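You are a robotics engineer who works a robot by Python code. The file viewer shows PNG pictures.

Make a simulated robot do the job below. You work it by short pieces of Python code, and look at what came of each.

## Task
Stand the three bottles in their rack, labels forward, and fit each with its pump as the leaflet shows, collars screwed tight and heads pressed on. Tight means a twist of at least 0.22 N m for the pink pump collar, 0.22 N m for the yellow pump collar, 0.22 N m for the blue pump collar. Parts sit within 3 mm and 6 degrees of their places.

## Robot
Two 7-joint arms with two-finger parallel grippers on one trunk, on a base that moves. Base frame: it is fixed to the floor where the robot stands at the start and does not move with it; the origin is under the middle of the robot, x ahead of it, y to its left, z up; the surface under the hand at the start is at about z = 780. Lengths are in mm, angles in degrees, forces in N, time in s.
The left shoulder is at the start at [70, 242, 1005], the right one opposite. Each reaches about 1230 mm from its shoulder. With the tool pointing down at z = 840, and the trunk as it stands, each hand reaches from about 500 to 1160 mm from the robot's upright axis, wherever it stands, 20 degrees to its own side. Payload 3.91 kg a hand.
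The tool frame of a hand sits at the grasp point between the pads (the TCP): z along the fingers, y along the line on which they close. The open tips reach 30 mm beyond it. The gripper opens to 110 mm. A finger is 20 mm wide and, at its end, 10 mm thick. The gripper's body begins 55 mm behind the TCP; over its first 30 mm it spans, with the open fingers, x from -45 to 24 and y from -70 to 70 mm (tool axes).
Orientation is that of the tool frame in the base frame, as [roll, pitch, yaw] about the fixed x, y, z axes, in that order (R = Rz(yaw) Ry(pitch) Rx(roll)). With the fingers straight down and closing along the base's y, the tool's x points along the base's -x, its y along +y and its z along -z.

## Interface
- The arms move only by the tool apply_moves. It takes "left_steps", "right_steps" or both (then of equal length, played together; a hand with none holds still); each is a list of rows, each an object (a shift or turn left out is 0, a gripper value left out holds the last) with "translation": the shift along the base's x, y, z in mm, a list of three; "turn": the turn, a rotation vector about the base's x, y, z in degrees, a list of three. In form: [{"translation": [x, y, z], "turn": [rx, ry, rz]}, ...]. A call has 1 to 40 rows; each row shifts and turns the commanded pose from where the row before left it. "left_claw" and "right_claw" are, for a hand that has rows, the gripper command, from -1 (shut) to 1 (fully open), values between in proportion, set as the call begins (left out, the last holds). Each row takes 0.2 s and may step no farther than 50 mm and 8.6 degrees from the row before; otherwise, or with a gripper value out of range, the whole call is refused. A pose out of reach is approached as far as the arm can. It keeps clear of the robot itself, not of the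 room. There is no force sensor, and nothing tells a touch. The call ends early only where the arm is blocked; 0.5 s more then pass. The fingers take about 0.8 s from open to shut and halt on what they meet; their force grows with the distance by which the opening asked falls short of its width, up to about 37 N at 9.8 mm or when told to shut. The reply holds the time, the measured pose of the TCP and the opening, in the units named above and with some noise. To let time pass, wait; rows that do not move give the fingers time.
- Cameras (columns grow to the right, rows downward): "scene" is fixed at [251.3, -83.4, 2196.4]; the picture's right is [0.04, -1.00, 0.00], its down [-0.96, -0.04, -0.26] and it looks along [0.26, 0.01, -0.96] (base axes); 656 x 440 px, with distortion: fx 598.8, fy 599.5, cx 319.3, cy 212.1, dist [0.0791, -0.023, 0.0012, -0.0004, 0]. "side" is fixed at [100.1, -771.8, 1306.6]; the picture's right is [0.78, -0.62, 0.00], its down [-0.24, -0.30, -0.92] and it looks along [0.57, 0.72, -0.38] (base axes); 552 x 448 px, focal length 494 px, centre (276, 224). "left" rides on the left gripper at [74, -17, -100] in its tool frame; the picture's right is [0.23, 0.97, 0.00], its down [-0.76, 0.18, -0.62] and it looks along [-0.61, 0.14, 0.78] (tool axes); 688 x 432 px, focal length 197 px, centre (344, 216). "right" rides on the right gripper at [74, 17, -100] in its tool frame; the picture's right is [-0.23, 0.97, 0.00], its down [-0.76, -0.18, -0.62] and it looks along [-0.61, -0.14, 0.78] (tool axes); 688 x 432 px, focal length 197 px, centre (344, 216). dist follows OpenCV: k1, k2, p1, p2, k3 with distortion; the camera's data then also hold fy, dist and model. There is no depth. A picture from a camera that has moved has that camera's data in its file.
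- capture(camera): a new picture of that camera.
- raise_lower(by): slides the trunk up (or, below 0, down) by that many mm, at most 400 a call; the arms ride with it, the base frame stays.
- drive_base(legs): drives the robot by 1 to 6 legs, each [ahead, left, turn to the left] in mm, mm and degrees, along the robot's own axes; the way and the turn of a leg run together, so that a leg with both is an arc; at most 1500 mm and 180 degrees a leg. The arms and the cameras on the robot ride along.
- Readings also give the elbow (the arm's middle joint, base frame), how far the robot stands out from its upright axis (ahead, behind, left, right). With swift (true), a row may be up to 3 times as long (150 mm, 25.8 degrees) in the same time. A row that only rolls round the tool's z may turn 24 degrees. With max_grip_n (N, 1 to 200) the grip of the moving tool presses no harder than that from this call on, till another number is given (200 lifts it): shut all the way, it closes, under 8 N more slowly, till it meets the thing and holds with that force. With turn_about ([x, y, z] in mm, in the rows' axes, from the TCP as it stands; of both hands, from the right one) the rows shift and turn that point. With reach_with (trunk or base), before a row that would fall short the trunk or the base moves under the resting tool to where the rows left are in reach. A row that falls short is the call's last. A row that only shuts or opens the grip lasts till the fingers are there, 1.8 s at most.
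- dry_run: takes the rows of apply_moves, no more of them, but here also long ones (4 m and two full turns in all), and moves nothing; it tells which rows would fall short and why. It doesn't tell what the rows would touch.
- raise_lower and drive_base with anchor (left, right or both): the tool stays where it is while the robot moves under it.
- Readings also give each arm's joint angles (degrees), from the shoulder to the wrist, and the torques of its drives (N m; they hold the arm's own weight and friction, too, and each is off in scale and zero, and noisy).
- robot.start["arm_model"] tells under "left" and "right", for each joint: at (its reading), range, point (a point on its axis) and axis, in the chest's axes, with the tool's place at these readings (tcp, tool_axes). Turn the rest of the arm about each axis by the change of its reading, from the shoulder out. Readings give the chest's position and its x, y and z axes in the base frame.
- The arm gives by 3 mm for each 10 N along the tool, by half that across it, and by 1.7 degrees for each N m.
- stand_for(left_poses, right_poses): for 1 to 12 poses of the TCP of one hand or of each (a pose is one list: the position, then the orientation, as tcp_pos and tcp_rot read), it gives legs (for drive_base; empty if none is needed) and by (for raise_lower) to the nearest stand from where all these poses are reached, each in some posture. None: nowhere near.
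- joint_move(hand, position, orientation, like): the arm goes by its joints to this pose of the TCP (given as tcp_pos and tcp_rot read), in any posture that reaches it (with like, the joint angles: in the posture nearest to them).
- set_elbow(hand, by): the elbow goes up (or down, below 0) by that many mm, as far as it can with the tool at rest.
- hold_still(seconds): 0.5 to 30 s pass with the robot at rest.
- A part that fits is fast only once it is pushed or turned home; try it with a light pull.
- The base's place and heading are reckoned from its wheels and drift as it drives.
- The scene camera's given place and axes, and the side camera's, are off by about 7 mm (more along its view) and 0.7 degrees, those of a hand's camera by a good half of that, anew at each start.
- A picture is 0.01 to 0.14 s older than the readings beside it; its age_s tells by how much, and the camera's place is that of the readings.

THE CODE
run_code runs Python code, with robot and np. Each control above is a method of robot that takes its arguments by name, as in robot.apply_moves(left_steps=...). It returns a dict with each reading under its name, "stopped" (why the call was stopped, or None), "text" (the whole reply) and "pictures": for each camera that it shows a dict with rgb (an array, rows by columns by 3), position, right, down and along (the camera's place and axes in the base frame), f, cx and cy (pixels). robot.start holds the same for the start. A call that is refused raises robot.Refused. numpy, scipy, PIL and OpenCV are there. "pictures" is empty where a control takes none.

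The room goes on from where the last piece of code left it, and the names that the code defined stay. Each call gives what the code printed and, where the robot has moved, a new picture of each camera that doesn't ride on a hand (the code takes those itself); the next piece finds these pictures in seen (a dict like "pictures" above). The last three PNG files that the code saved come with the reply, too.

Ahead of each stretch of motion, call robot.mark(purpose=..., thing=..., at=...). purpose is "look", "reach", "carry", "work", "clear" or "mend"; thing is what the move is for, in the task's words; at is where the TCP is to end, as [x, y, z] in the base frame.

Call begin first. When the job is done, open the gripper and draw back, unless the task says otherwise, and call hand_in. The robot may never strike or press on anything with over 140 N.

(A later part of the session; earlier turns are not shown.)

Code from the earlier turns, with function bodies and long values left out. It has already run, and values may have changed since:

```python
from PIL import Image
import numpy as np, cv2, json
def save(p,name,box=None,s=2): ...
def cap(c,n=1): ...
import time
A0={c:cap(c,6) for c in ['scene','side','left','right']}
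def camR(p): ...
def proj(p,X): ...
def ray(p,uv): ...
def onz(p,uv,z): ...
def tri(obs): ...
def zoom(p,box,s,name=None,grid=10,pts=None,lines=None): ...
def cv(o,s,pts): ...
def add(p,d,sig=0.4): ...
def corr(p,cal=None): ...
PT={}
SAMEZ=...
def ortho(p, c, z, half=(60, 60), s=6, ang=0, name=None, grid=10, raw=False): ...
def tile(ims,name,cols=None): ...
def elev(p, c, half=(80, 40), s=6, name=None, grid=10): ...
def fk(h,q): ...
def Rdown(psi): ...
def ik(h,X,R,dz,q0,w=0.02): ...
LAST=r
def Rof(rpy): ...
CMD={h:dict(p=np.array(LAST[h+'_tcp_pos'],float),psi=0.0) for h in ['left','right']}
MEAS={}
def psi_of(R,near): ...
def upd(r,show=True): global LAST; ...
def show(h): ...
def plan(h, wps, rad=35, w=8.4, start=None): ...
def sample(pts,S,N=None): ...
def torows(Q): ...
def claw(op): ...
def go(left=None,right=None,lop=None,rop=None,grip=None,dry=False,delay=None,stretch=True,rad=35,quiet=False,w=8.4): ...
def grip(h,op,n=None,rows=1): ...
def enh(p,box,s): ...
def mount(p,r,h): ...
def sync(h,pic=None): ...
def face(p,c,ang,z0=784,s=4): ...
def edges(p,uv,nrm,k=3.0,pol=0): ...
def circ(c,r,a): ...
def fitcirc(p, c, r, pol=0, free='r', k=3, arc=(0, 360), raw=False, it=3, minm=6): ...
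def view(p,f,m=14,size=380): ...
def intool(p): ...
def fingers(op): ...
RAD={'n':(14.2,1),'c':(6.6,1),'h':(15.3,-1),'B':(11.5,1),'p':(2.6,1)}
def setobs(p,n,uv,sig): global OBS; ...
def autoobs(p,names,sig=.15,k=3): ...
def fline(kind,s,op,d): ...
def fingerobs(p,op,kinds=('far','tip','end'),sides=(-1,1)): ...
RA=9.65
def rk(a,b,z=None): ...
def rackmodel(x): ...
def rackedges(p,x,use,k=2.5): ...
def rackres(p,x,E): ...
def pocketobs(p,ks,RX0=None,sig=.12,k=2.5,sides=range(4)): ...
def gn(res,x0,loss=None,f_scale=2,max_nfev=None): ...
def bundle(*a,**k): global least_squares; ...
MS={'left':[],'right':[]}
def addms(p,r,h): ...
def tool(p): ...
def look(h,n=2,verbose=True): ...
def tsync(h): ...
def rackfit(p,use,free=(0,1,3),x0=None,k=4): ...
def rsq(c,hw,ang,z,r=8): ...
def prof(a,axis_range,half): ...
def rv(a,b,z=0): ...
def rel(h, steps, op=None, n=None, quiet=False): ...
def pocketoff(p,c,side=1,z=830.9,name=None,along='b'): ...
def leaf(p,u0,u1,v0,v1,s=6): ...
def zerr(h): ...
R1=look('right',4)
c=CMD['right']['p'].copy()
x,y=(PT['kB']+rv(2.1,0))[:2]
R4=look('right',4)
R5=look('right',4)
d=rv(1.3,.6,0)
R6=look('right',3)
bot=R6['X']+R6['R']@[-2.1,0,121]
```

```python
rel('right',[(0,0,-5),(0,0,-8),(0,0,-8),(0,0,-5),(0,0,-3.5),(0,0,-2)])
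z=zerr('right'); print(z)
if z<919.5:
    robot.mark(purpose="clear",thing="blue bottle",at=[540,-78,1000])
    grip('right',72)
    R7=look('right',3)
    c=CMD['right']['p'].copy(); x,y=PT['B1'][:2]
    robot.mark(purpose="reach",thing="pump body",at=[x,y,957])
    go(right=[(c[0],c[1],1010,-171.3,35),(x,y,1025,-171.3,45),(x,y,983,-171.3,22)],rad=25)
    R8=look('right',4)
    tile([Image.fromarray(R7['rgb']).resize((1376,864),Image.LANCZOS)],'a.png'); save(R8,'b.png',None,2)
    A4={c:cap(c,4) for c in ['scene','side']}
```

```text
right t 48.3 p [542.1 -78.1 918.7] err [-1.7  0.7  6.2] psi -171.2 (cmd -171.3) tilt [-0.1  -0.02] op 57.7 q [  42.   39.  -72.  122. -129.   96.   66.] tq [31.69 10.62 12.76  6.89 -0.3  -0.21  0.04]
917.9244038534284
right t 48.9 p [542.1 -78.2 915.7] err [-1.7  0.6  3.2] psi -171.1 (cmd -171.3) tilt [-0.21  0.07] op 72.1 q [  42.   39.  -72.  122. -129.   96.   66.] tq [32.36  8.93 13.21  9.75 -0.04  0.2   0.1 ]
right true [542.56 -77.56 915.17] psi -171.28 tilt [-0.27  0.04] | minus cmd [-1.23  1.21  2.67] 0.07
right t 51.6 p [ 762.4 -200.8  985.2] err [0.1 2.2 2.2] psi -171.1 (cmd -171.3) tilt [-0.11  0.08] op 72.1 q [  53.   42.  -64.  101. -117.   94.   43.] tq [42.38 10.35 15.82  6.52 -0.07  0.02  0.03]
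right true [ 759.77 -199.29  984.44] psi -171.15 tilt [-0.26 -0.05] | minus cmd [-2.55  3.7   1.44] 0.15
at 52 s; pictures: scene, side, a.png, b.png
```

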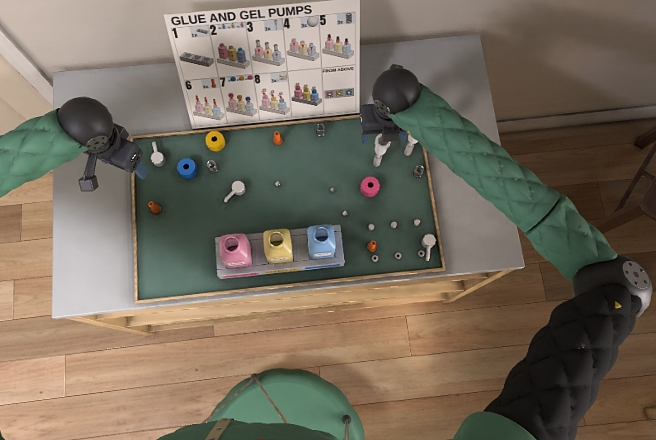

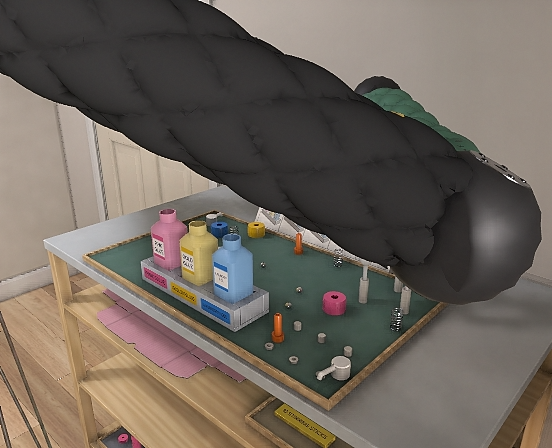

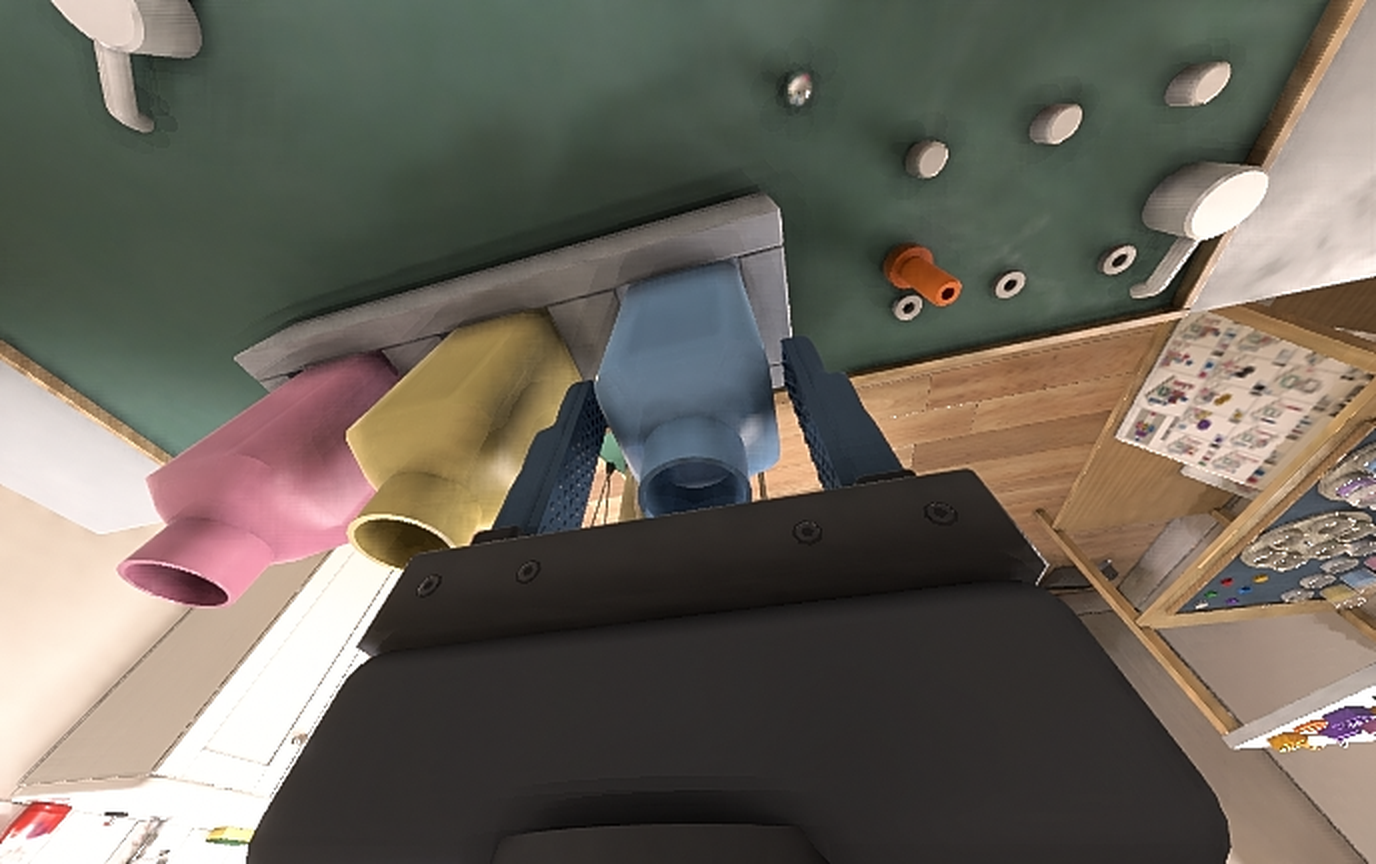

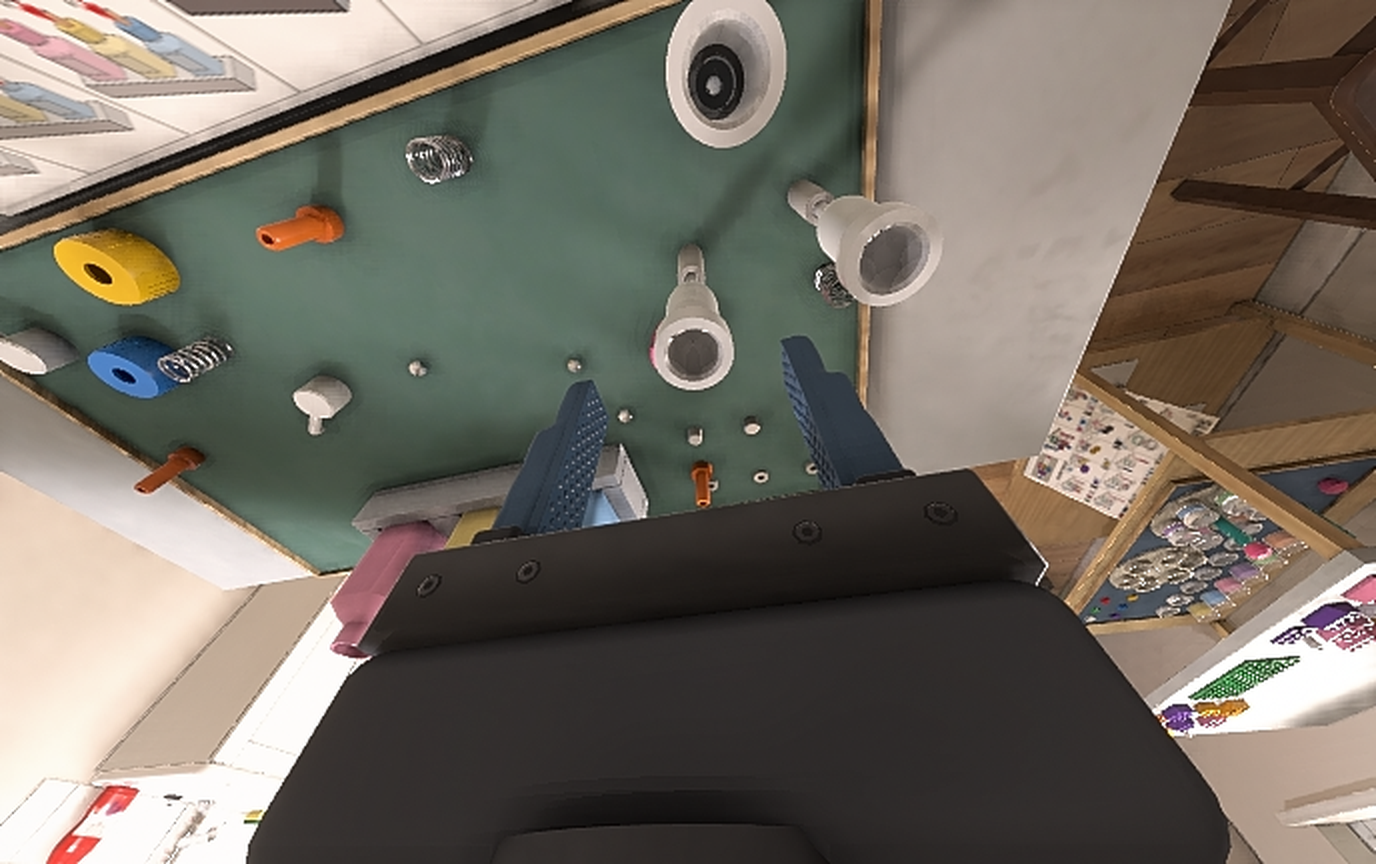

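```python
ims=autoobs(R8,['cY','cB','pM','hB'])+autoobs(R7,['pR'])
for n in ['B1','B3','B2']:
    f=fitcirc(R8,PT[n],16.6,0,k=4); g=fitcirc(R8,f['c'],12.6,0,k=1.5); print(n,(f['c']-PT[n]).round(2),f['r'].round(2),f['rms'],(g['c']-PT[n]).round(2),g['r'].round(2),g['rms']); ims.append(view(R8,[f['line'],g['line']],6,180))
for n in 'PYB': PT['m'+n]=np.r_[PT['k'+n][:2],943.6]
RAD['m']=(14.25,1)
ims+=autoobs(A4['scene'],['mP','mY','mB'],.2,1.5)+autoobs(A4['side'],['mP','mY','mB'],.3,1.2)+autoobs(R7,['mP'],k=5)
tile(ims,'a.png',8)
tile([enh(R8,(325,0,400,80),9),enh(R8,(315,110,380,200),8)],'b.png')
```

```text
right cY [-2.5  1.6  0. ] 6.87 0.07 72
right cB [-2.7  2.1  0. ] 6.85 0.06 72
right pM [-2.1  1.5  0. ] 2.69 0.07 72
right hB [-2.8  2.1  0. ] 14.96 0.14 72
right pR [-1.3 -0.1  0. ] 2.73 0.07 72
B1 [-0.98  1.48  0.  ] 17.31 0.11123963829822617 [-1.5  1.4  0. ] 12.23 0.19616051897222803
B3 [-0.83  1.56  0.  ] 17.14 0.06948139458961172 [-0.98  1.09  0.  ] 12.37 0.1800982275528837
B2 [-0.98  1.41  0.  ] 17.15 0.07632265319935384 [-0.96  1.4   0.  ] 12.69 0.05980836426414053
scene mP [0.1 0.2 0. ] 14.12 0.07 72
scene mY [0.4 0.5 0. ] 14.03 0.1 72
scene mB [ 0.2 -0.9  0. ] 13.95 0.12 71
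side mP [-0.1  0.3  0. ] 13.75 0.1 72
side mY [-0.1 -0.7  0. ] 13.82 0.11 72
side mB [-0.2 -2.   0. ] 13.59 0.09 72
right mP [-1.1  4.   0. ] 14.56 0.07 72
at 52 s; pictures: a.png, b.png
```

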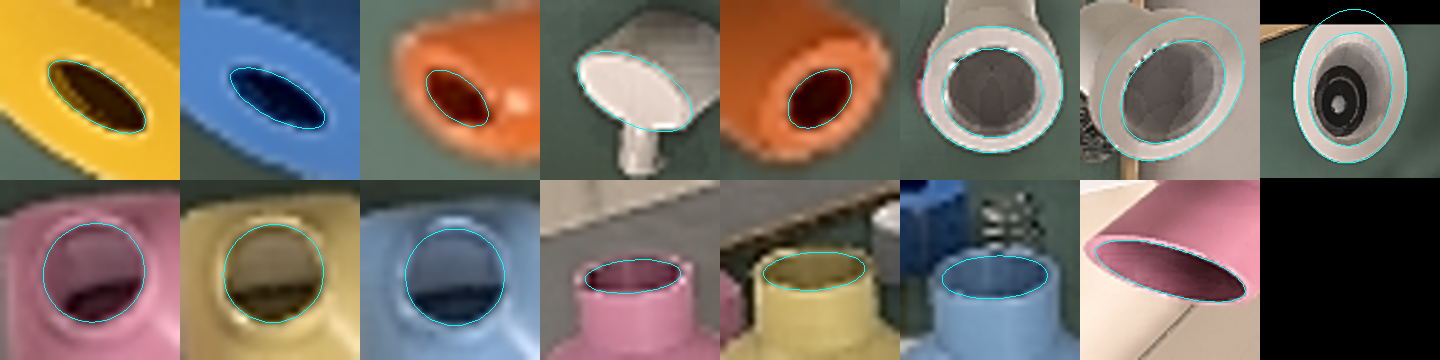

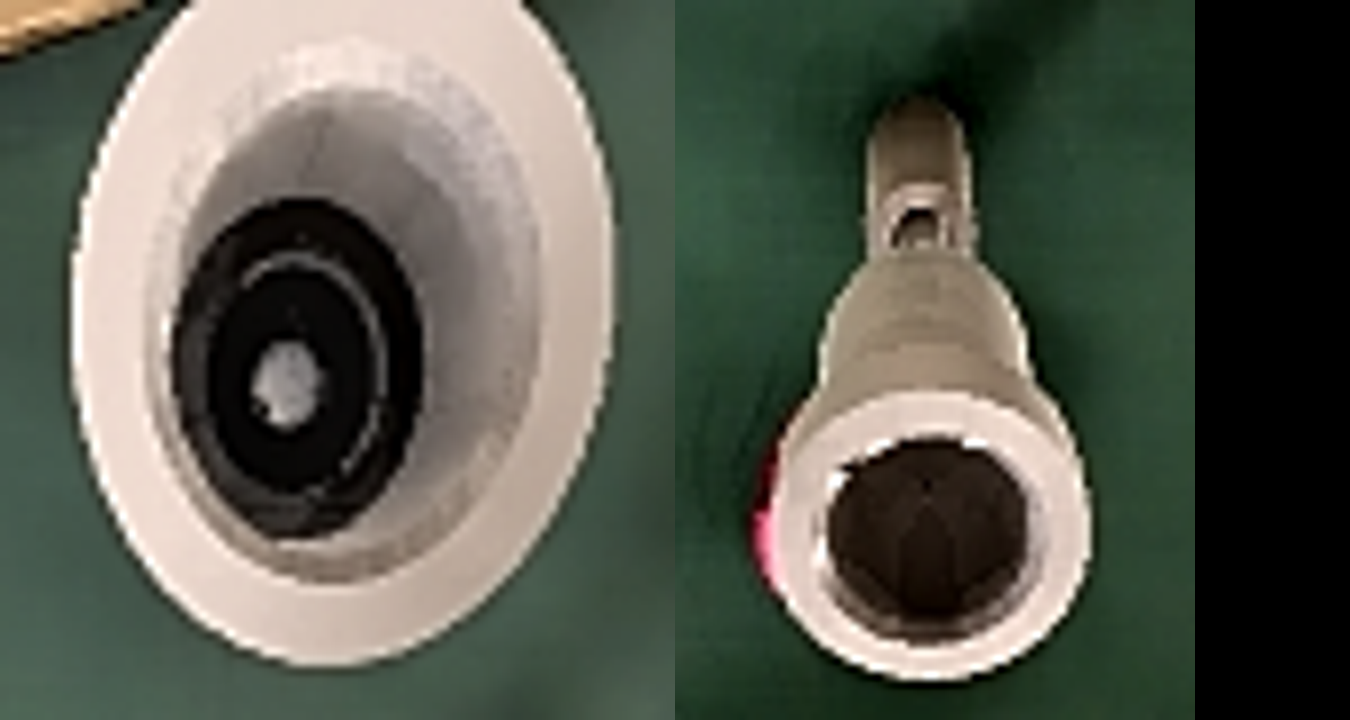

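```python
for p,ns in [(R8,['B1','B2','B3']),(R1,['B1','B3']),(A0['right'],['B1','B2','B3'])]:
    for n in ns:
        f=fitcirc(p,PT[n],17.1,0,k=3,free=''); setobs(p,n,f['uv'],.2)
SAMEZ.append(['mP','mY','mB'])
t=time.time(); bundle(pn=(.7,.1),only=['B1','B2','B3','mP','mY','mB','cP','b1','b2','b3','kY']); print(time.time()-t)
def offs(p,c): return np.array(c)-p['X']
f=fitcirc(R8,PT['B1'],17.1,0,k=3,free='z'); print(f['c'],offs(R8,f['c']))
f=fitcirc(R8,PT['B1'],17.1,0,k=3,free=''); print(f['c'],offs(R8,f['c']))
for h in MS: print(h,np.mean([m[0] for m in MS[h]],0).round(2),np.std([m[0] for m in MS[h]],0).round(2),len(MS[h]))
```

```text
scene [-0.38 -3.87 15.82 -0.3   0.11 -1.03] [2.44 2.42 1.49 0.1  0.1  0.05]
side [-1.65 -1.09  6.78  0.08 -0.3  -0.2 ] [1.43 1.54 1.29 0.08 0.08 0.07]
left [-1.11  0.87 -1.07 -0.36  0.32 -0.21] [0.22 0.27 0.62 0.07 0.07 0.06]
right [-0.2  -1.45 -8.23 -0.11 -0.02  0.17] [0.26 0.37 0.65 0.1  0.08 0.07]
finger [1.12 0.17]
B1 [ 762.2 -202.3  938.3] [0.4 0.4 0.6]
B2 [ 850.9 -217.7  938.3] [0.4 0.4 0.7]
B3 [ 795.2 -277.7  938.3] [0.4 0.5 0.7]
b1 [692.9  35.2 795.8] [0.6 0.7 0.9]
b2 [685.8 -97.9 795.8] [0.9 0.9 0.9]
b3 [ 629.1 -131.   795.8] [0.8 0.9 0.9]
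cP [ 696.9 -187.7  815.5] [0.4 0.4 0.7]
kY [522.8  15.  831.9] [0.4 0.4 0.7]
mB [539.1 -79.  944. ] [0.5 0.6 0.7]
mP [507.3 109.3 944. ] [0.5 0.6 0.7]
mY [523.4  15.6 944. ] [0.5 0.6 0.7]
pose noise [[ 0.97 -0.19 -0.4   0.03  0.03  0.01]
 [-0.12  0.18 -0.14 -0.    0.01  0.04]
 [-0.56  0.12 -0.73 -0.03 -0.07 -0.  ]
 [-1.15 -0.16  0.57 -0.01 -0.06 -0.04]
 [ 0.65 -0.19 -0.55  0.05 -0.03  0.04]
 [ 0.17 -0.15  0.66  0.02  0.04 -0.05]]
[] 44.9799480609129
1.2242894172668457
[ 762.58446043 -201.66520748  939.65557759] [  2.81306828  -2.37722256 -44.78157191]
[ 761.77165918 -201.66851663  938.33084364] [  2.00026703  -2.3805317  -46.10630585]
left [  73.94  -17.21 -100.25] [0.79 0.79 0.9 ] 16
right [ 73.64  17.17 -99.76] [1.28 1.39 1.15] 10
at 52 s; pictures: none, as the robot has not moved
```

```python
def desc(h,dxy,dz,n=3,op=None,dpsi=0,grip_n=None,quiet=False):
    # lateral correction early, then straight down, easing out
    w=np.array({1:[1],2:[.55,.45],3:[.35,.42,.23],4:[.22,.33,.3,.15],5:[.15,.26,.27,.22,.1],6:[.12,.21,.23,.21,.15,.08]}[n]); l=np.zeros(n); l[0]=1 if n<3 else .7
    if n>=3: l[1]=.3
    return rel(h,[(dxy[0]*a,dxy[1]*a,dz*b,dpsi*a) for a,b in zip(l,w)],op=op,n=grip_n,quiet=quiet)
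def camang(p): return p['psi']+180
def inhand(p,tz,r,pol=0,free='',k=4,arc=None,t0=(0,0)):
    a=camang(p); f=fitcirc(p,p['X']+p['R']@[t0[0],t0[1],tz],r,pol,free=free,k=k,arc=(0,360) if arc is None else (a+arc[0],a+arc[1])); f['t']=(f['c']-p['X'])@p['R']; return f
desc('right',(2.3,-2.4),-27.5,3,op=50)
p=look('right',2); f=fitcirc(p,PT['B1'],17.1,0,k=3,free='z'); print('before',(f['c']-p['X'])@p['R'])
grip('right',0,15)
R9=look('right',4); f=inhand(R9,19,17.1,free='z',k=3); print('in hand',f['t'],f['rms'])
tile([view(R9,f,30,700),enh(R9,(300,90,400,240),4.6)],'a.png')
```

```text
right t 52.7 p [ 761.9 -205.2  957.8] err [-2.7  0.2  2.3] psi -171.1 (cmd -171.3) tilt [-0.17 -0.23] op 50.5 q [  52.   41.  -65.  100. -118.   92.   42.] tq [42.53 11.27 16.79  6.39  0.09  0.1  -0.02]
right true [ 761.08 -204.34  958.14] psi -171.15 tilt [-0.2  -0.24] | minus cmd [-3.54  1.05  2.64] 0.15
before [ 1.60935429 -1.12806769 19.1468847 ]
right t 53.8 p [ 762.3 -204.9  957.8] err [-2.3  0.5  2.3] psi -171.0 (cmd -171.3) tilt [ 0.11 -0.08] op 34.0 q [  52.   41.  -65.  100. -118.   92.   42.] tq [42.55 11.75 16.28  6.84 -0.1   0.18  0.14]
right true [ 761.79 -203.94  957.5 ] psi -171.16 tilt [-0.02 -0.2 ] | minus cmd [-2.82  1.45  2.  ] 0.14
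in hand [ 0.99426736  0.30019198 19.70521442] 0.0753133592307464
at 54 s; pictures: scene, side, a.png
```

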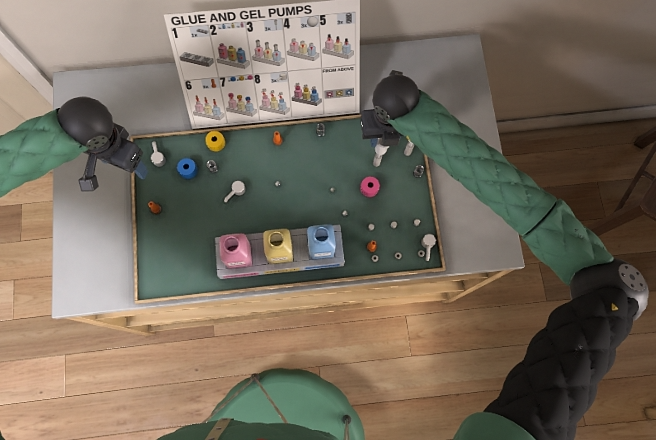

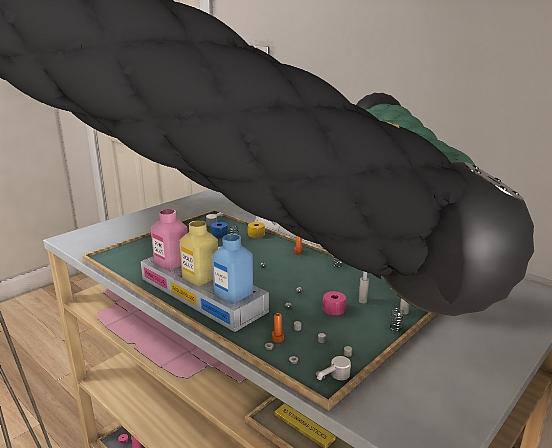

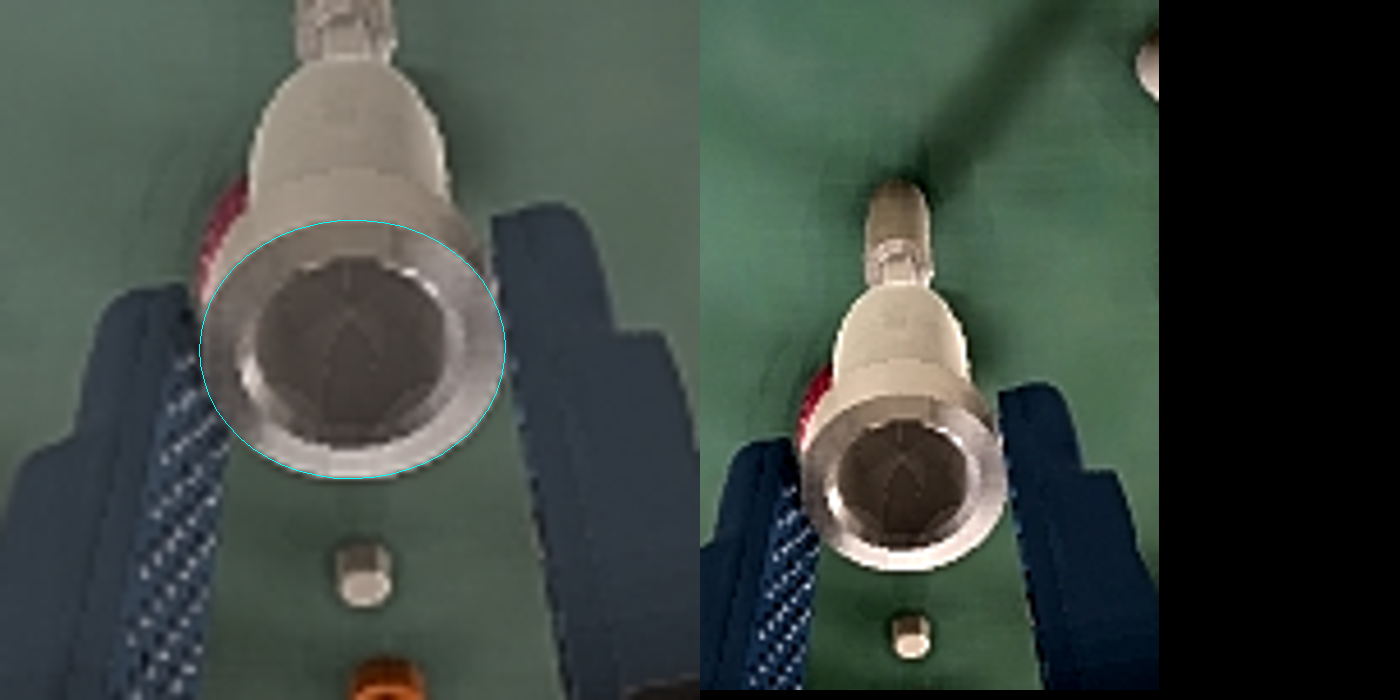

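```python
ERR={'right':np.array([-2.,1.7,2.5]),'left':np.array([.5,1.,-2.3])}
def aim(h,X,t=(0,0),psi=None):
    # commanded xy that puts the tool-frame point t over X
    R=Rdown(CMD[h]['psi'] if psi is None else psi); return np.array(X[:2])-(R@[t[0],t[1],0])[:2]-ERR[h][:2]
c=CMD['right']['p'].copy(); x,y=aim('right',PT['mP'],(1,.3))
robot.mark(purpose="carry",thing="pump body",at=[508,109,976])
go(right=[(c[0],c[1],1045,-171.3,28),(660,-70,1132,-171.3,45,50),(x,y,1135,-171.3,45,15),(x,y,1060,-171.3,22)],rad=25)
R10=look('right',4); f=inhand(R10,19.7,17.1,free='z',k=3); print('in hand',f['t'],f['rms'])
g=fitcirc(R10,PT['mP'],14.25,1,free='',k=3,arc=(9-90,9+90)); print('neck',g['c'],(g['c']-R10['X'])@R10['R'],g['rms'])
q=corr(R10); 
zoom(R10,(290,90,400,240),7,'a.png',lines=[f['line'],g['line'],proj(q,[R10['X']+R10['R']@[1,.3,z] for z in (20,170)])])
```

```text
right t 57.7 p [ 505.9  109.3 1063.1] err [-2.4  1.6  3.1] psi -171.0 (cmd -171.3) tilt [ 0.11 -0.08] op 33.7 q [  69.   20.  -88.  122. -110.   96.   92.] tq [41.79 -1.11 16.44  4.97  0.02  0.11 -0.03]
right true [ 504.6   109.98 1062.7 ] psi -171.13 tilt [-0.01 -0.11] | minus cmd [-3.68  2.26  2.7 ] 0.17
in hand [ 1.26442659  0.3756198  19.42242351] 0.0633365390831333
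neck [507.10498299 108.8548593  944.04896496] [  2.35092051   1.27275733 118.65329777] 0.09587510066502508
at 58 s; pictures: scene, side, a.png
```

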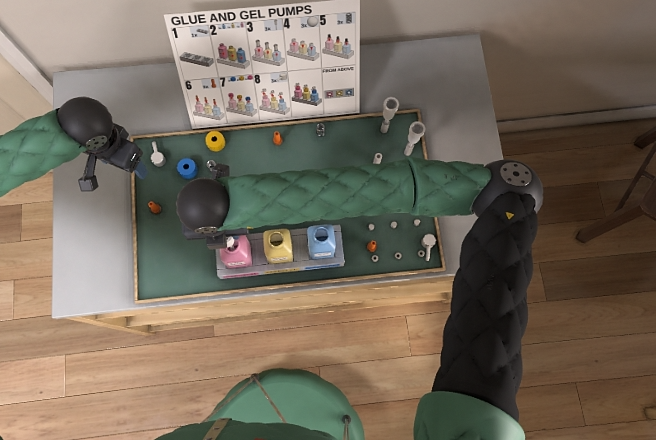

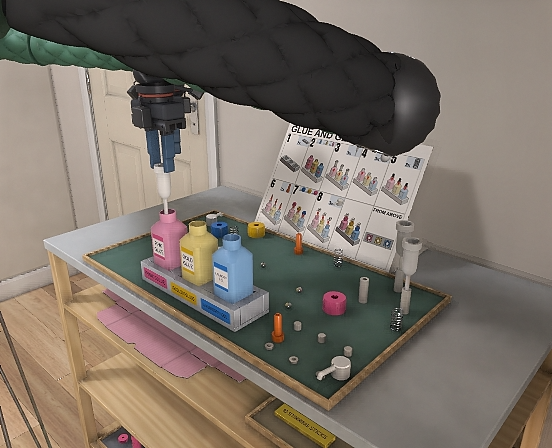

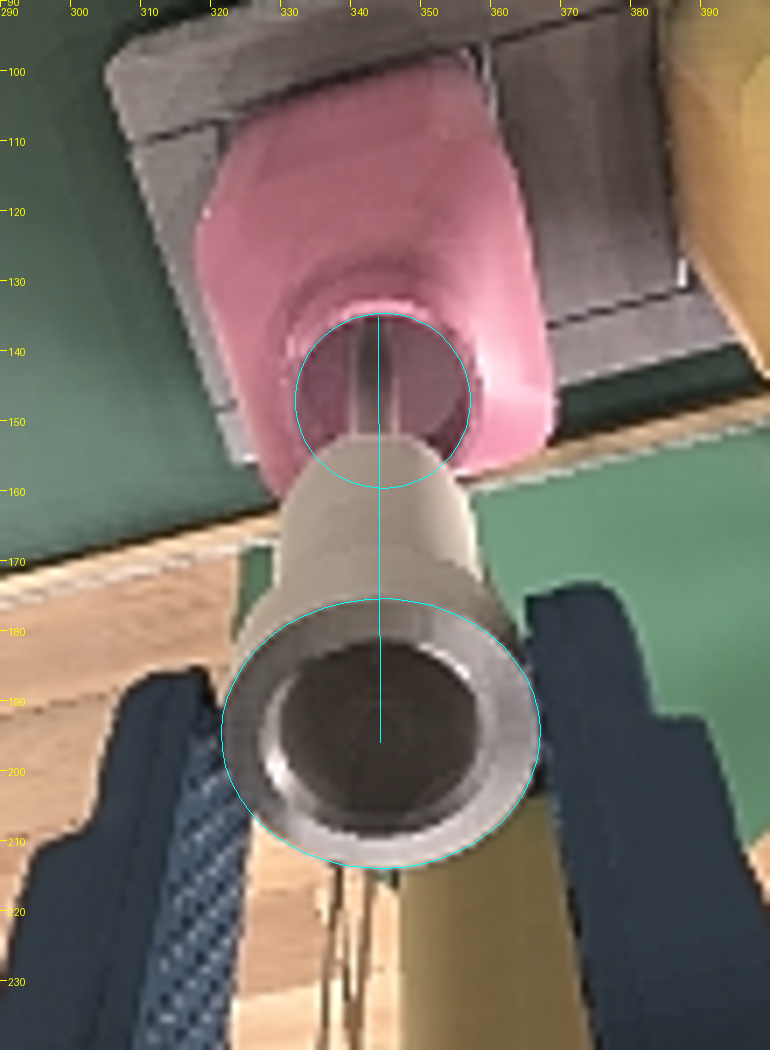

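```python
S=cap('side',6)
elev(S,[*PT['mP'][:2],1000],(75,35),9,'a.png')
```

```text
at 58 s; pictures: a.png
```

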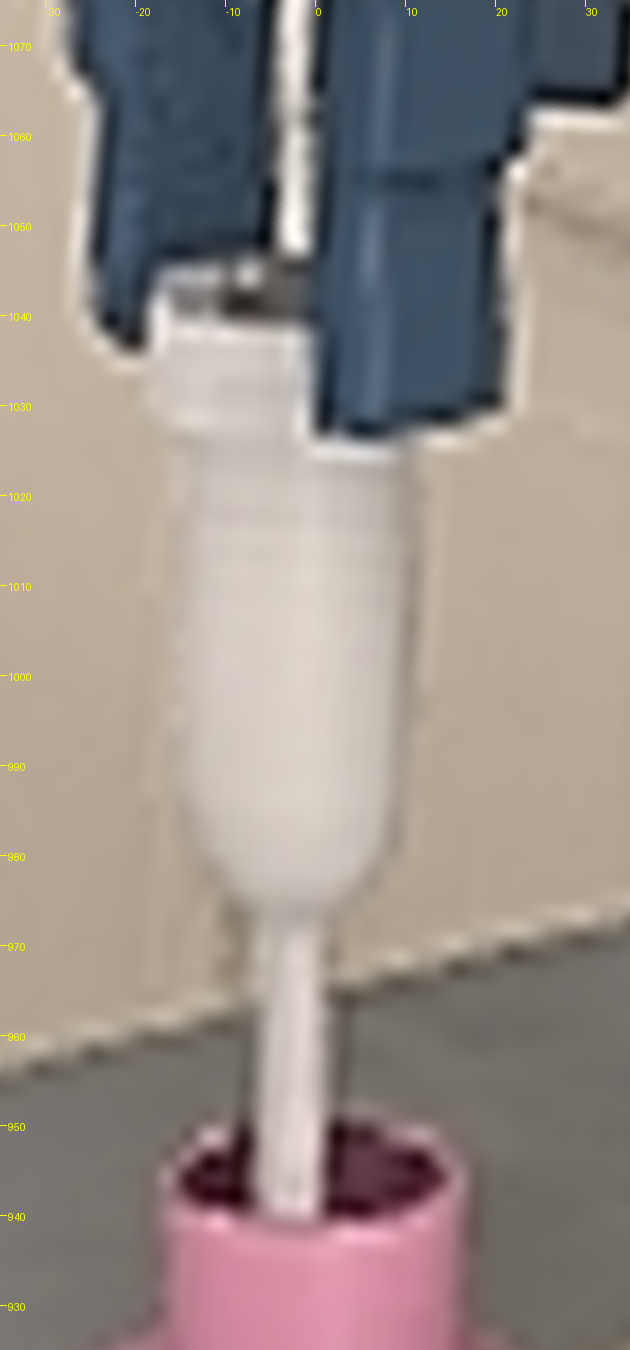

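```python
rel('right',[(1.2,-.6,-10),(.6,-.3,-16),(0,0,-14),(0,0,-12),(0,0,-12),(0,0,-11),(0,0,-8),(0,0,-4)])
p=look('right',3); f=inhand(p,19.7,17.1,free='z',k=3); print('in hand',f['t'],f['c'],f['rms'])
S=cap('side',3); tile([elev(S,[*PT['mP'][:2],960],(45,35),8),view(p,f,25,700)],'a.png')
```

```text
right t 59.6 p [509.7 108.1 975.7] err [-0.4  1.3  2.7] psi -171.0 (cmd -171.3) tilt [ 0.11 -0.08] op 33.7 q [  64.   20.  -92.  118. -118.   92.   89.] tq [39.45 -0.74 13.79  5.81 -0.08 -0.01  0.06]
right true [508.09 109.45 977.21] psi -171.11 tilt [-0.01 -0.05] | minus cmd [-1.99  2.63  4.21] 0.19
in hand [ 1.21015429  0.36446967 19.43176486] [509.34204649 109.25871004 957.77987141] 0.09900365312633772
at 60 s; pictures: scene, side, a.png
```

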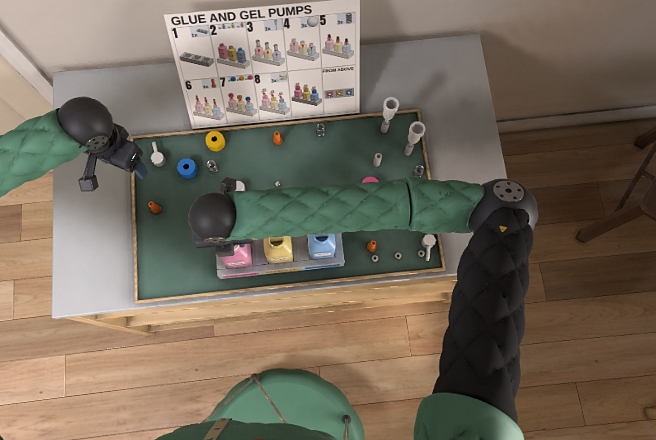

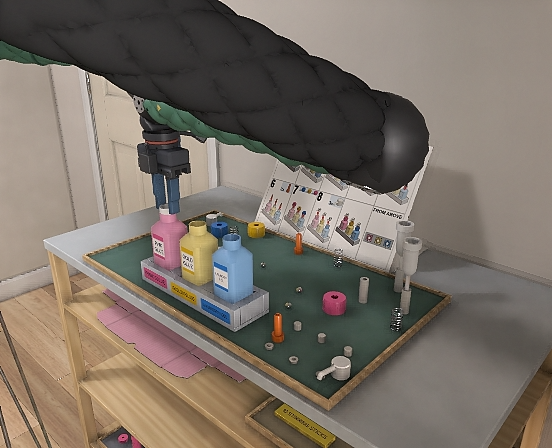

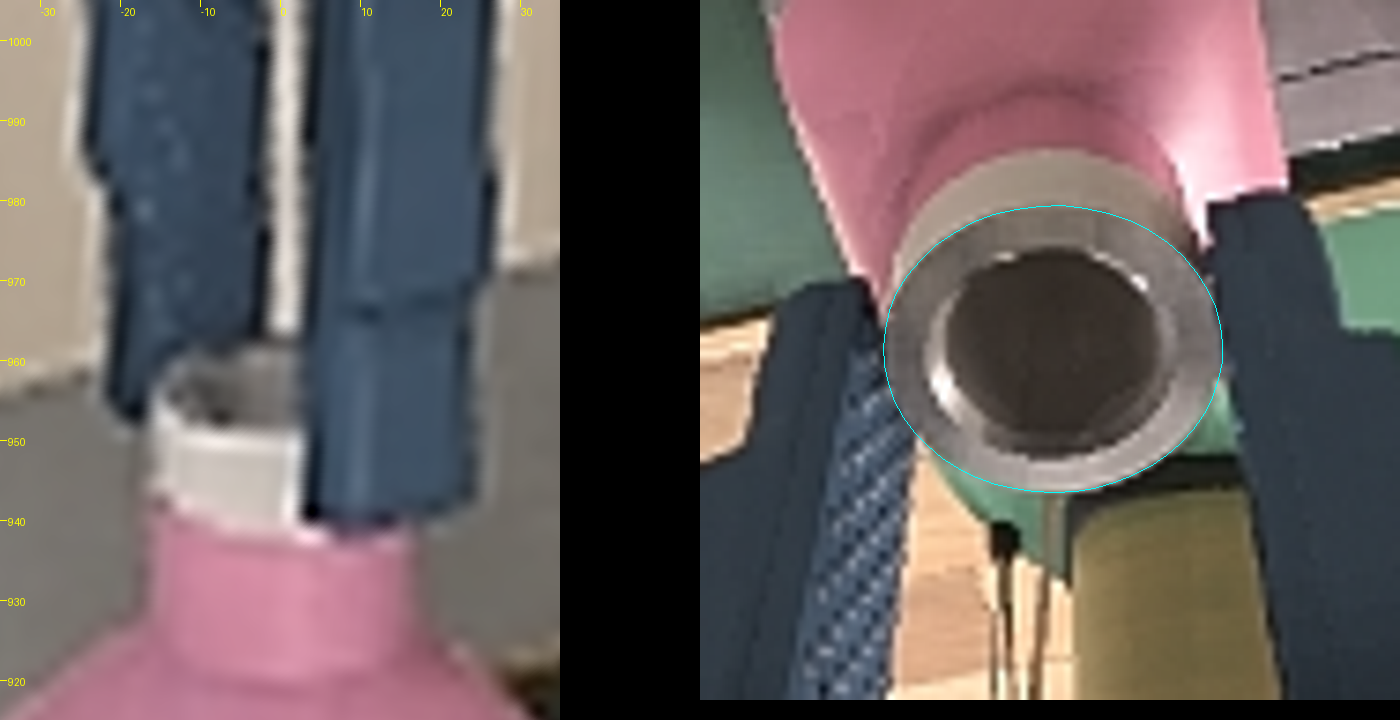

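```python
rel('right',[(-.5,0,-2)])
robot.mark(purpose="clear",thing="pump body",at=[508,109,1020])
grip('right',52)
p=look('right',3); f=inhand(p,19,17.1,free='z',k=4); print('released',f['t'],f['c'],f['rms']); ims=[view(p,f,25,500)]
c=CMD['right']['p'].copy(); x,y=aim('right',PT['B2'])
robot.mark(purpose="reach",thing="pump body",at=[851,-218,957])
go(right=[(c[0],c[1],1015,-171.3,30),(x,y,1020,-171.3,48),(x,y,982,-171.3,22)],rad=20)
R11=look('right',3); f=fitcirc(R11,PT['B2'],17.1,0,k=4,free='z'); print('B2',f['c'],offs(R11,f['c'])); ims.append(view(R11,f,25,500))
S=cap('side',4); ims.append(elev(S,[*PT['mP'][:2],945],(30,30),8))
tile(ims,'a.png')
```

```text
right t 60.1 p [508.9 108.6 976.3] err [-0.7  1.8  5.3] psi -171.0 (cmd -171.3) tilt [0.2  0.03] op 34.1 q [  64.   20.  -92.  118. -118.   91.   89.] tq [36.66  0.29 12.69  4.53  0.05  0.26  0.05]
right t 60.9 p [509.5 107.9 974. ] err [-0.1  1.1  3. ] psi -171.0 (cmd -171.3) tilt [0.1  0.02] op 52.0 q [  64.   20.  -93.  118. -118.   91.   89.] tq [41.3  -0.54 15.41  6.97 -0.1   0.16  0.14]
right true [507.38 108.63 973.42] psi -171.13 tilt [-0.02 -0.08] | minus cmd [-2.2   1.81  2.42] 0.17
released [ 0.79085981 -0.43968404 15.8732182 ] [508.08782603 109.16114158 957.5469524 ] 0.062248162558899436
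right t 64.1 p [ 853.2 -220.1  984.9] err [ 0.3 -0.7  2.9] psi -171.0 (cmd -171.3) tilt [0.1  0.02] op 52.0 q [  71.   40.  -85.   88. -105.   81.   39.] tq [49.64  6.66 17.57  3.51 -0.09 -0.04  0.18]
right true [ 851.42 -219.43  983.38] psi -171.14 tilt [-0.06  0.05] | minus cmd [-1.44 -0.    1.38] 0.16
B2 [ 851.60353031 -218.49604184  939.17796714] [  0.18479884   0.93529393 -44.20355631]
at 64 s; pictures: scene, side, a.png
```

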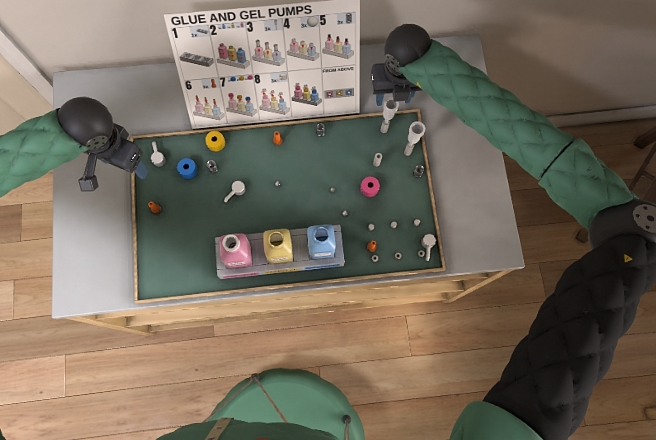

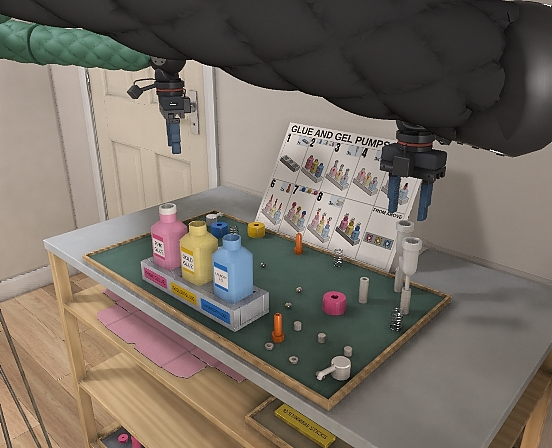

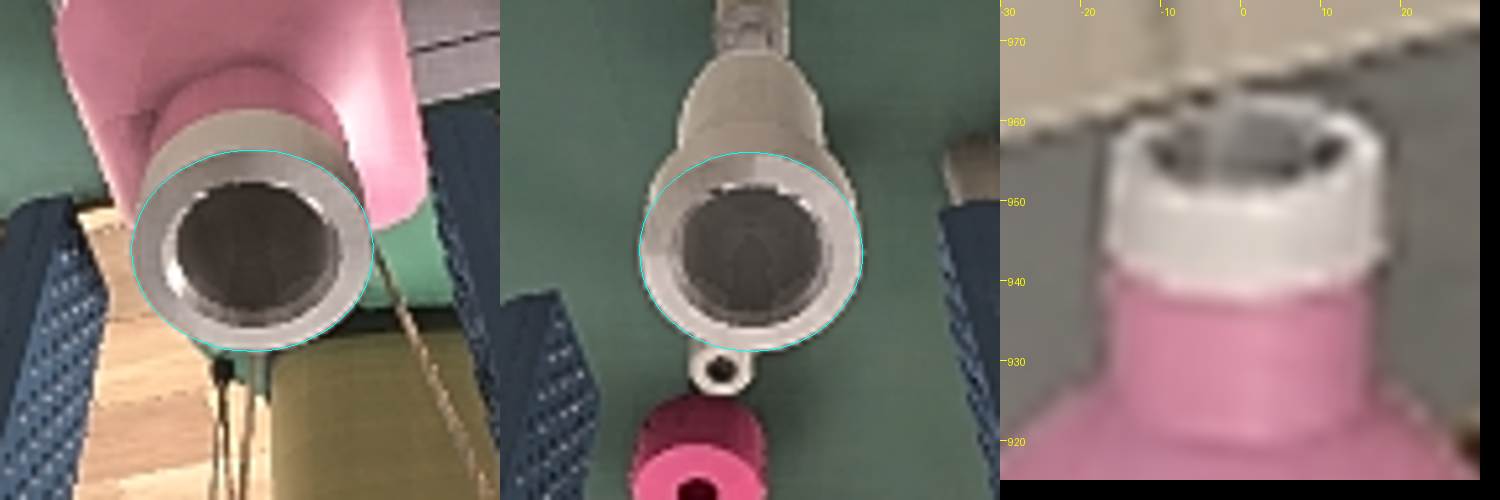

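```python
def zt(h,p): return (MEAS[h]['p'][2]+p['X'][2])/2
def body_pick_carry(f,p,m,via):
    o=offs(p,f['c']); desc('right',o[:2],o[2]+18.8,3)
    grip('right',0,15)
    p=look('right',3); f=inhand(p,19,17.1,free='z',k=3); print('in hand',f['t'],f['rms'])
    assert 32<MEAS['right']['op']<36
    c=CMD['right']['p'].copy(); x,y=aim('right',PT[m],f['t'][:2]); x-=1
    robot.mark(purpose="carry",thing="pump body",at=[*PT[m][:2],976])
    go(right=[(c[0],c[1],1050,-171.3,28),(*via,1135,-171.3,45,50),(x,y,1135,-171.3,45,15),(x,y,1060,-171.3,22)],rad=25)
    p=look('right',3); f=inhand(p,f['t'][2],17.1,free='z',k=3); print('in hand',f['t'],f['rms'])
    g=fitcirc(p,PT[m],14.25,1,free='',k=3,arc=(9-90,9+90)); gt=(g['c']-p['X'])@p['R']; print('neck',g['c'],gt,g['rms'])
    d=p['R']@np.r_[(gt-f['t'])[:2],0]; print('shift',d)
    S=cap('side',4)
    tile([zoom(p,(290,90,400,240),6,lines=[f['line'],g['line']]),elev(S,[*PT[m][:2],1000],(75,35),6)],'a.png')
    return p,f,d
p,f,d=body_pick_carry(f,R11,'mY',(700,-110))
```

```text
right t 65.3 p [ 850.8 -218.2  958. ] err [-2.2  0.3  1.4] psi -171.0 (cmd -171.3) tilt [0.1  0.02] op 52.0 q [  69.   39.  -86.   86. -106.   80.   39.] tq [49.98  6.58 18.27  2.96  0.03 -0.02  0.04]
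right t 66.8 p [ 853.1 -218.   957.8] err [0.1 0.5 1.2] psi -171.1 (cmd -171.3) tilt [-0.23  0.17] op 33.8 q [  69.   39.  -86.   86. -106.   80.   38.] tq [47.99  5.74 17.31  3.76  0.25 -0.12  0.13]
right true [ 851.28 -217.69  957.64] psi -171.14 tilt [-0.31  0.25] | minus cmd [-1.76  0.81  1.04] 0.16
in hand [ 0.39058211  0.26889765 18.97578658] 0.08545340632018761
right t 70.6 p [ 521.9   16.4 1061.2] err [-2.1  2.3  1.2] psi -171.2 (cmd -171.3) tilt [-0.02  0.1 ] op 33.8 q [  70.   31.  -89.  127. -110.   93.   87.] tq [40.5   2.2  15.64  4.89  0.02  0.05  0.05]
right true [ 522.25   17.53 1060.01] psi -171.21 tilt [0.07 0.03] | minus cmd [-1.72  3.41  0.01] 0.09
in hand [ 0.34011903  0.31844897 19.10312321] 0.05592256854680612
neck [523.52366122  15.75832507 943.99860235] [  0.83129347   1.98117923 116.0094356 ] 0.10706549994283743
shift [ 0.73940945 -1.56818299  0.00012056]
at 71 s; pictures: scene, side, a.png
```

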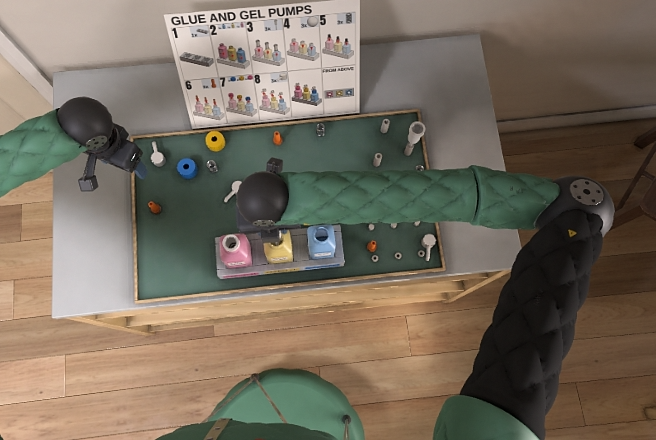

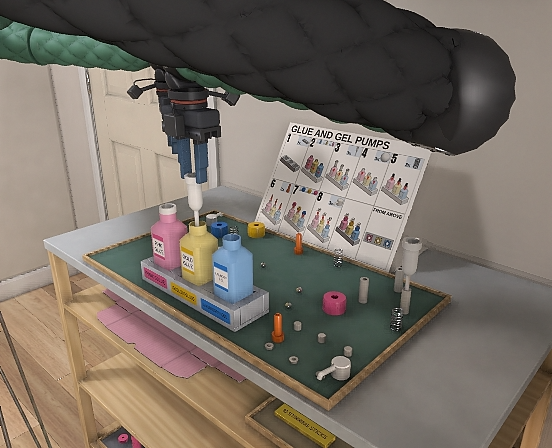

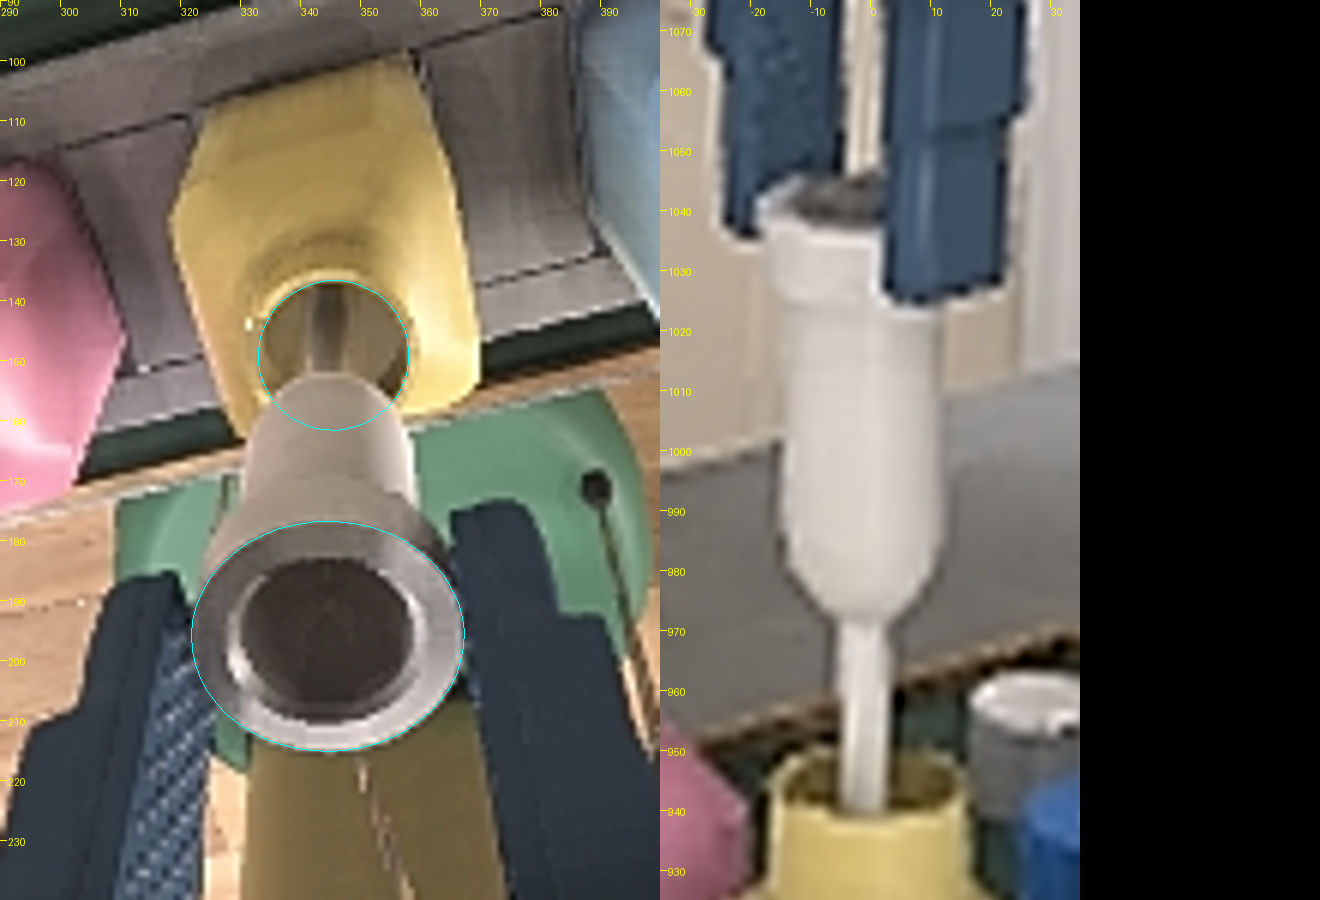

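```python
def body_seat(p,f,d):
    dz=957+f['t'][2]-1-zt('right',p); w=np.array([10,16,14,12,12,11,7,3.]); w/=w.sum(); l=[.67,.33,0,0,0,0,0,0]
    rel('right',[(d[0]*a,d[1]*a,dz*b) for a,b in zip(l,w)])
    p=look('right',2); g=inhand(p,f['t'][2],17.1,free='z',k=3); print('in hand',g['t'],g['c'])
    assert g['c'][2]<959.5
    robot.mark(purpose="clear",thing="pump body",at=[*g['c'][:2],1020])
    grip('right',52)
    p=look('right',3); g=inhand(p,18,17.1,free='z',k=4); print('released',g['t'],g['c'],g['rms'])
    return p
p=body_seat(p,f,(-.3,-1.2))
c=CMD['right']['p'].copy(); x,y=aim('right',PT['B3'])
robot.mark(purpose="reach",thing="pump body",at=[795,-278,957])
go(right=[(c[0],c[1],1015,-171.3,30),(x,y+1,1020,-171.3,48),(x,y+1,982,-171.3,22)],rad=20)
R12=look('right',3); f=fitcirc(R12,PT['B3'],17.1,0,k=4,free='z'); print('B3',f['c'],offs(R12,f['c']),f['rms'])
assert np.abs(offs(R12,f['c'])[:2]).max()<5 and f['rms']<.2
p,f,d=body_pick_carry(f,R12,'mB',(690,-195))
```

```text
right t 72.7 p [522.2  13.9 976.5] err [-1.5  1.   2. ] psi -171.1 (cmd -171.3) tilt [0.15 0.33] op 33.8 q [  66.   31.  -94.  123. -117.   88.   85.] tq [38.23  3.59 13.64  5.9   0.16  0.14  0.08]
right true [520.8   15.73 976.29] psi -171.15 tilt [0.1  0.31] | minus cmd [-2.87  2.81  1.79] 0.15
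in hand [ 0.3548899   0.29429035 19.06426941] [521.23452115  15.59813182 957.22905771]
right t 73.3 p [522.5  13.6 976.1] err [-1.2  0.7  1.6] psi -171.1 (cmd -171.3) tilt [0.17 0.23] op 51.8 q [  66.   31.  -94.  123. -117.   88.   85.] tq [39.15  2.29 13.95  5.46 -0.09  0.07  0.06]
right true [521.13  15.38 975.85] psi -171.16 tilt [0.06 0.27] | minus cmd [-2.54  2.46  1.35] 0.14
released [ 1.9437856  -0.26238982 18.82834537] [523.03216618  16.02712019 957.02171747] 0.08085407932835419
right t 76.2 p [ 795.4 -278.7  984.7] err [-1.8 -0.3  2.7] psi -171.1 (cmd -171.3) tilt [0.15 0.33] op 51.8 q [  71.   48.  -87.   96. -104.   79.   40.] tq [44.5   9.14 17.29  3.25 -0.02 -0.07  0.11]
right true [ 795.86 -278.05  985.49] psi -171.23 tilt [0.02 0.2 ] | minus cmd [-1.31  0.36  3.49] 0.07
B3 [ 796.49876844 -278.25937252  940.30446824] [  0.63612421  -0.20495373 -45.19040563] 0.06907725260497494
right t 77.0 p [ 795.4 -277.9  958.9] err [-2.4  0.7  3.3] psi -171.0 (cmd -171.3) tilt [0.05 0.31] op 51.8 q [  69.   48.  -88.   95. -106.   78.   40.] tq [45.47  8.35 18.02  2.62  0.07 -0.03  0.05]
right t 78.4 p [ 797.  -277.4  958.7] err [-0.8  1.2  3.1] psi -171.1 (cmd -171.3) tilt [-0.2  -0.03] op 33.6 q [  69.   48.  -88.   95. -106.   78.   39.] tq [45.08  9.17 16.66  2.5   0.07  0.02  0.02]
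right true [ 795.33 -276.77  957.97] psi -171.16 tilt [-0.28 -0.04] | minus cmd [-2.47  1.85  2.36] 0.14
in hand [-0.15929139  0.29209476 19.84893406] 0.07635025310151891
right t 82.0 p [ 539.1  -77.1 1062.1] err [-1.1  3.3  2.1] psi -171.1 (cmd -171.3) tilt [-0.2  -0.03] op 33.6 q [  72.   42.  -90.  130. -108.   90.   79.] tq [38.92  5.15 15.    4.48  0.03  0.04 -0.09]
right true [ 538.87  -76.86 1062.24] psi -171.12 tilt [-0.25  0.05] | minus cmd [-1.29  3.54  2.24] 0.18
in hand [-0.10884133  0.30531499 19.7887206 ] 0.07584431734758389
neck [539.49808291 -78.6652511  943.99938316] [  0.83766662   2.07665121 118.23768385] 0.07304069360527399
shift [ 1.20870614 -1.60389877 -0.00689251]
at 82 s; pictures: scene, side, a.png
```

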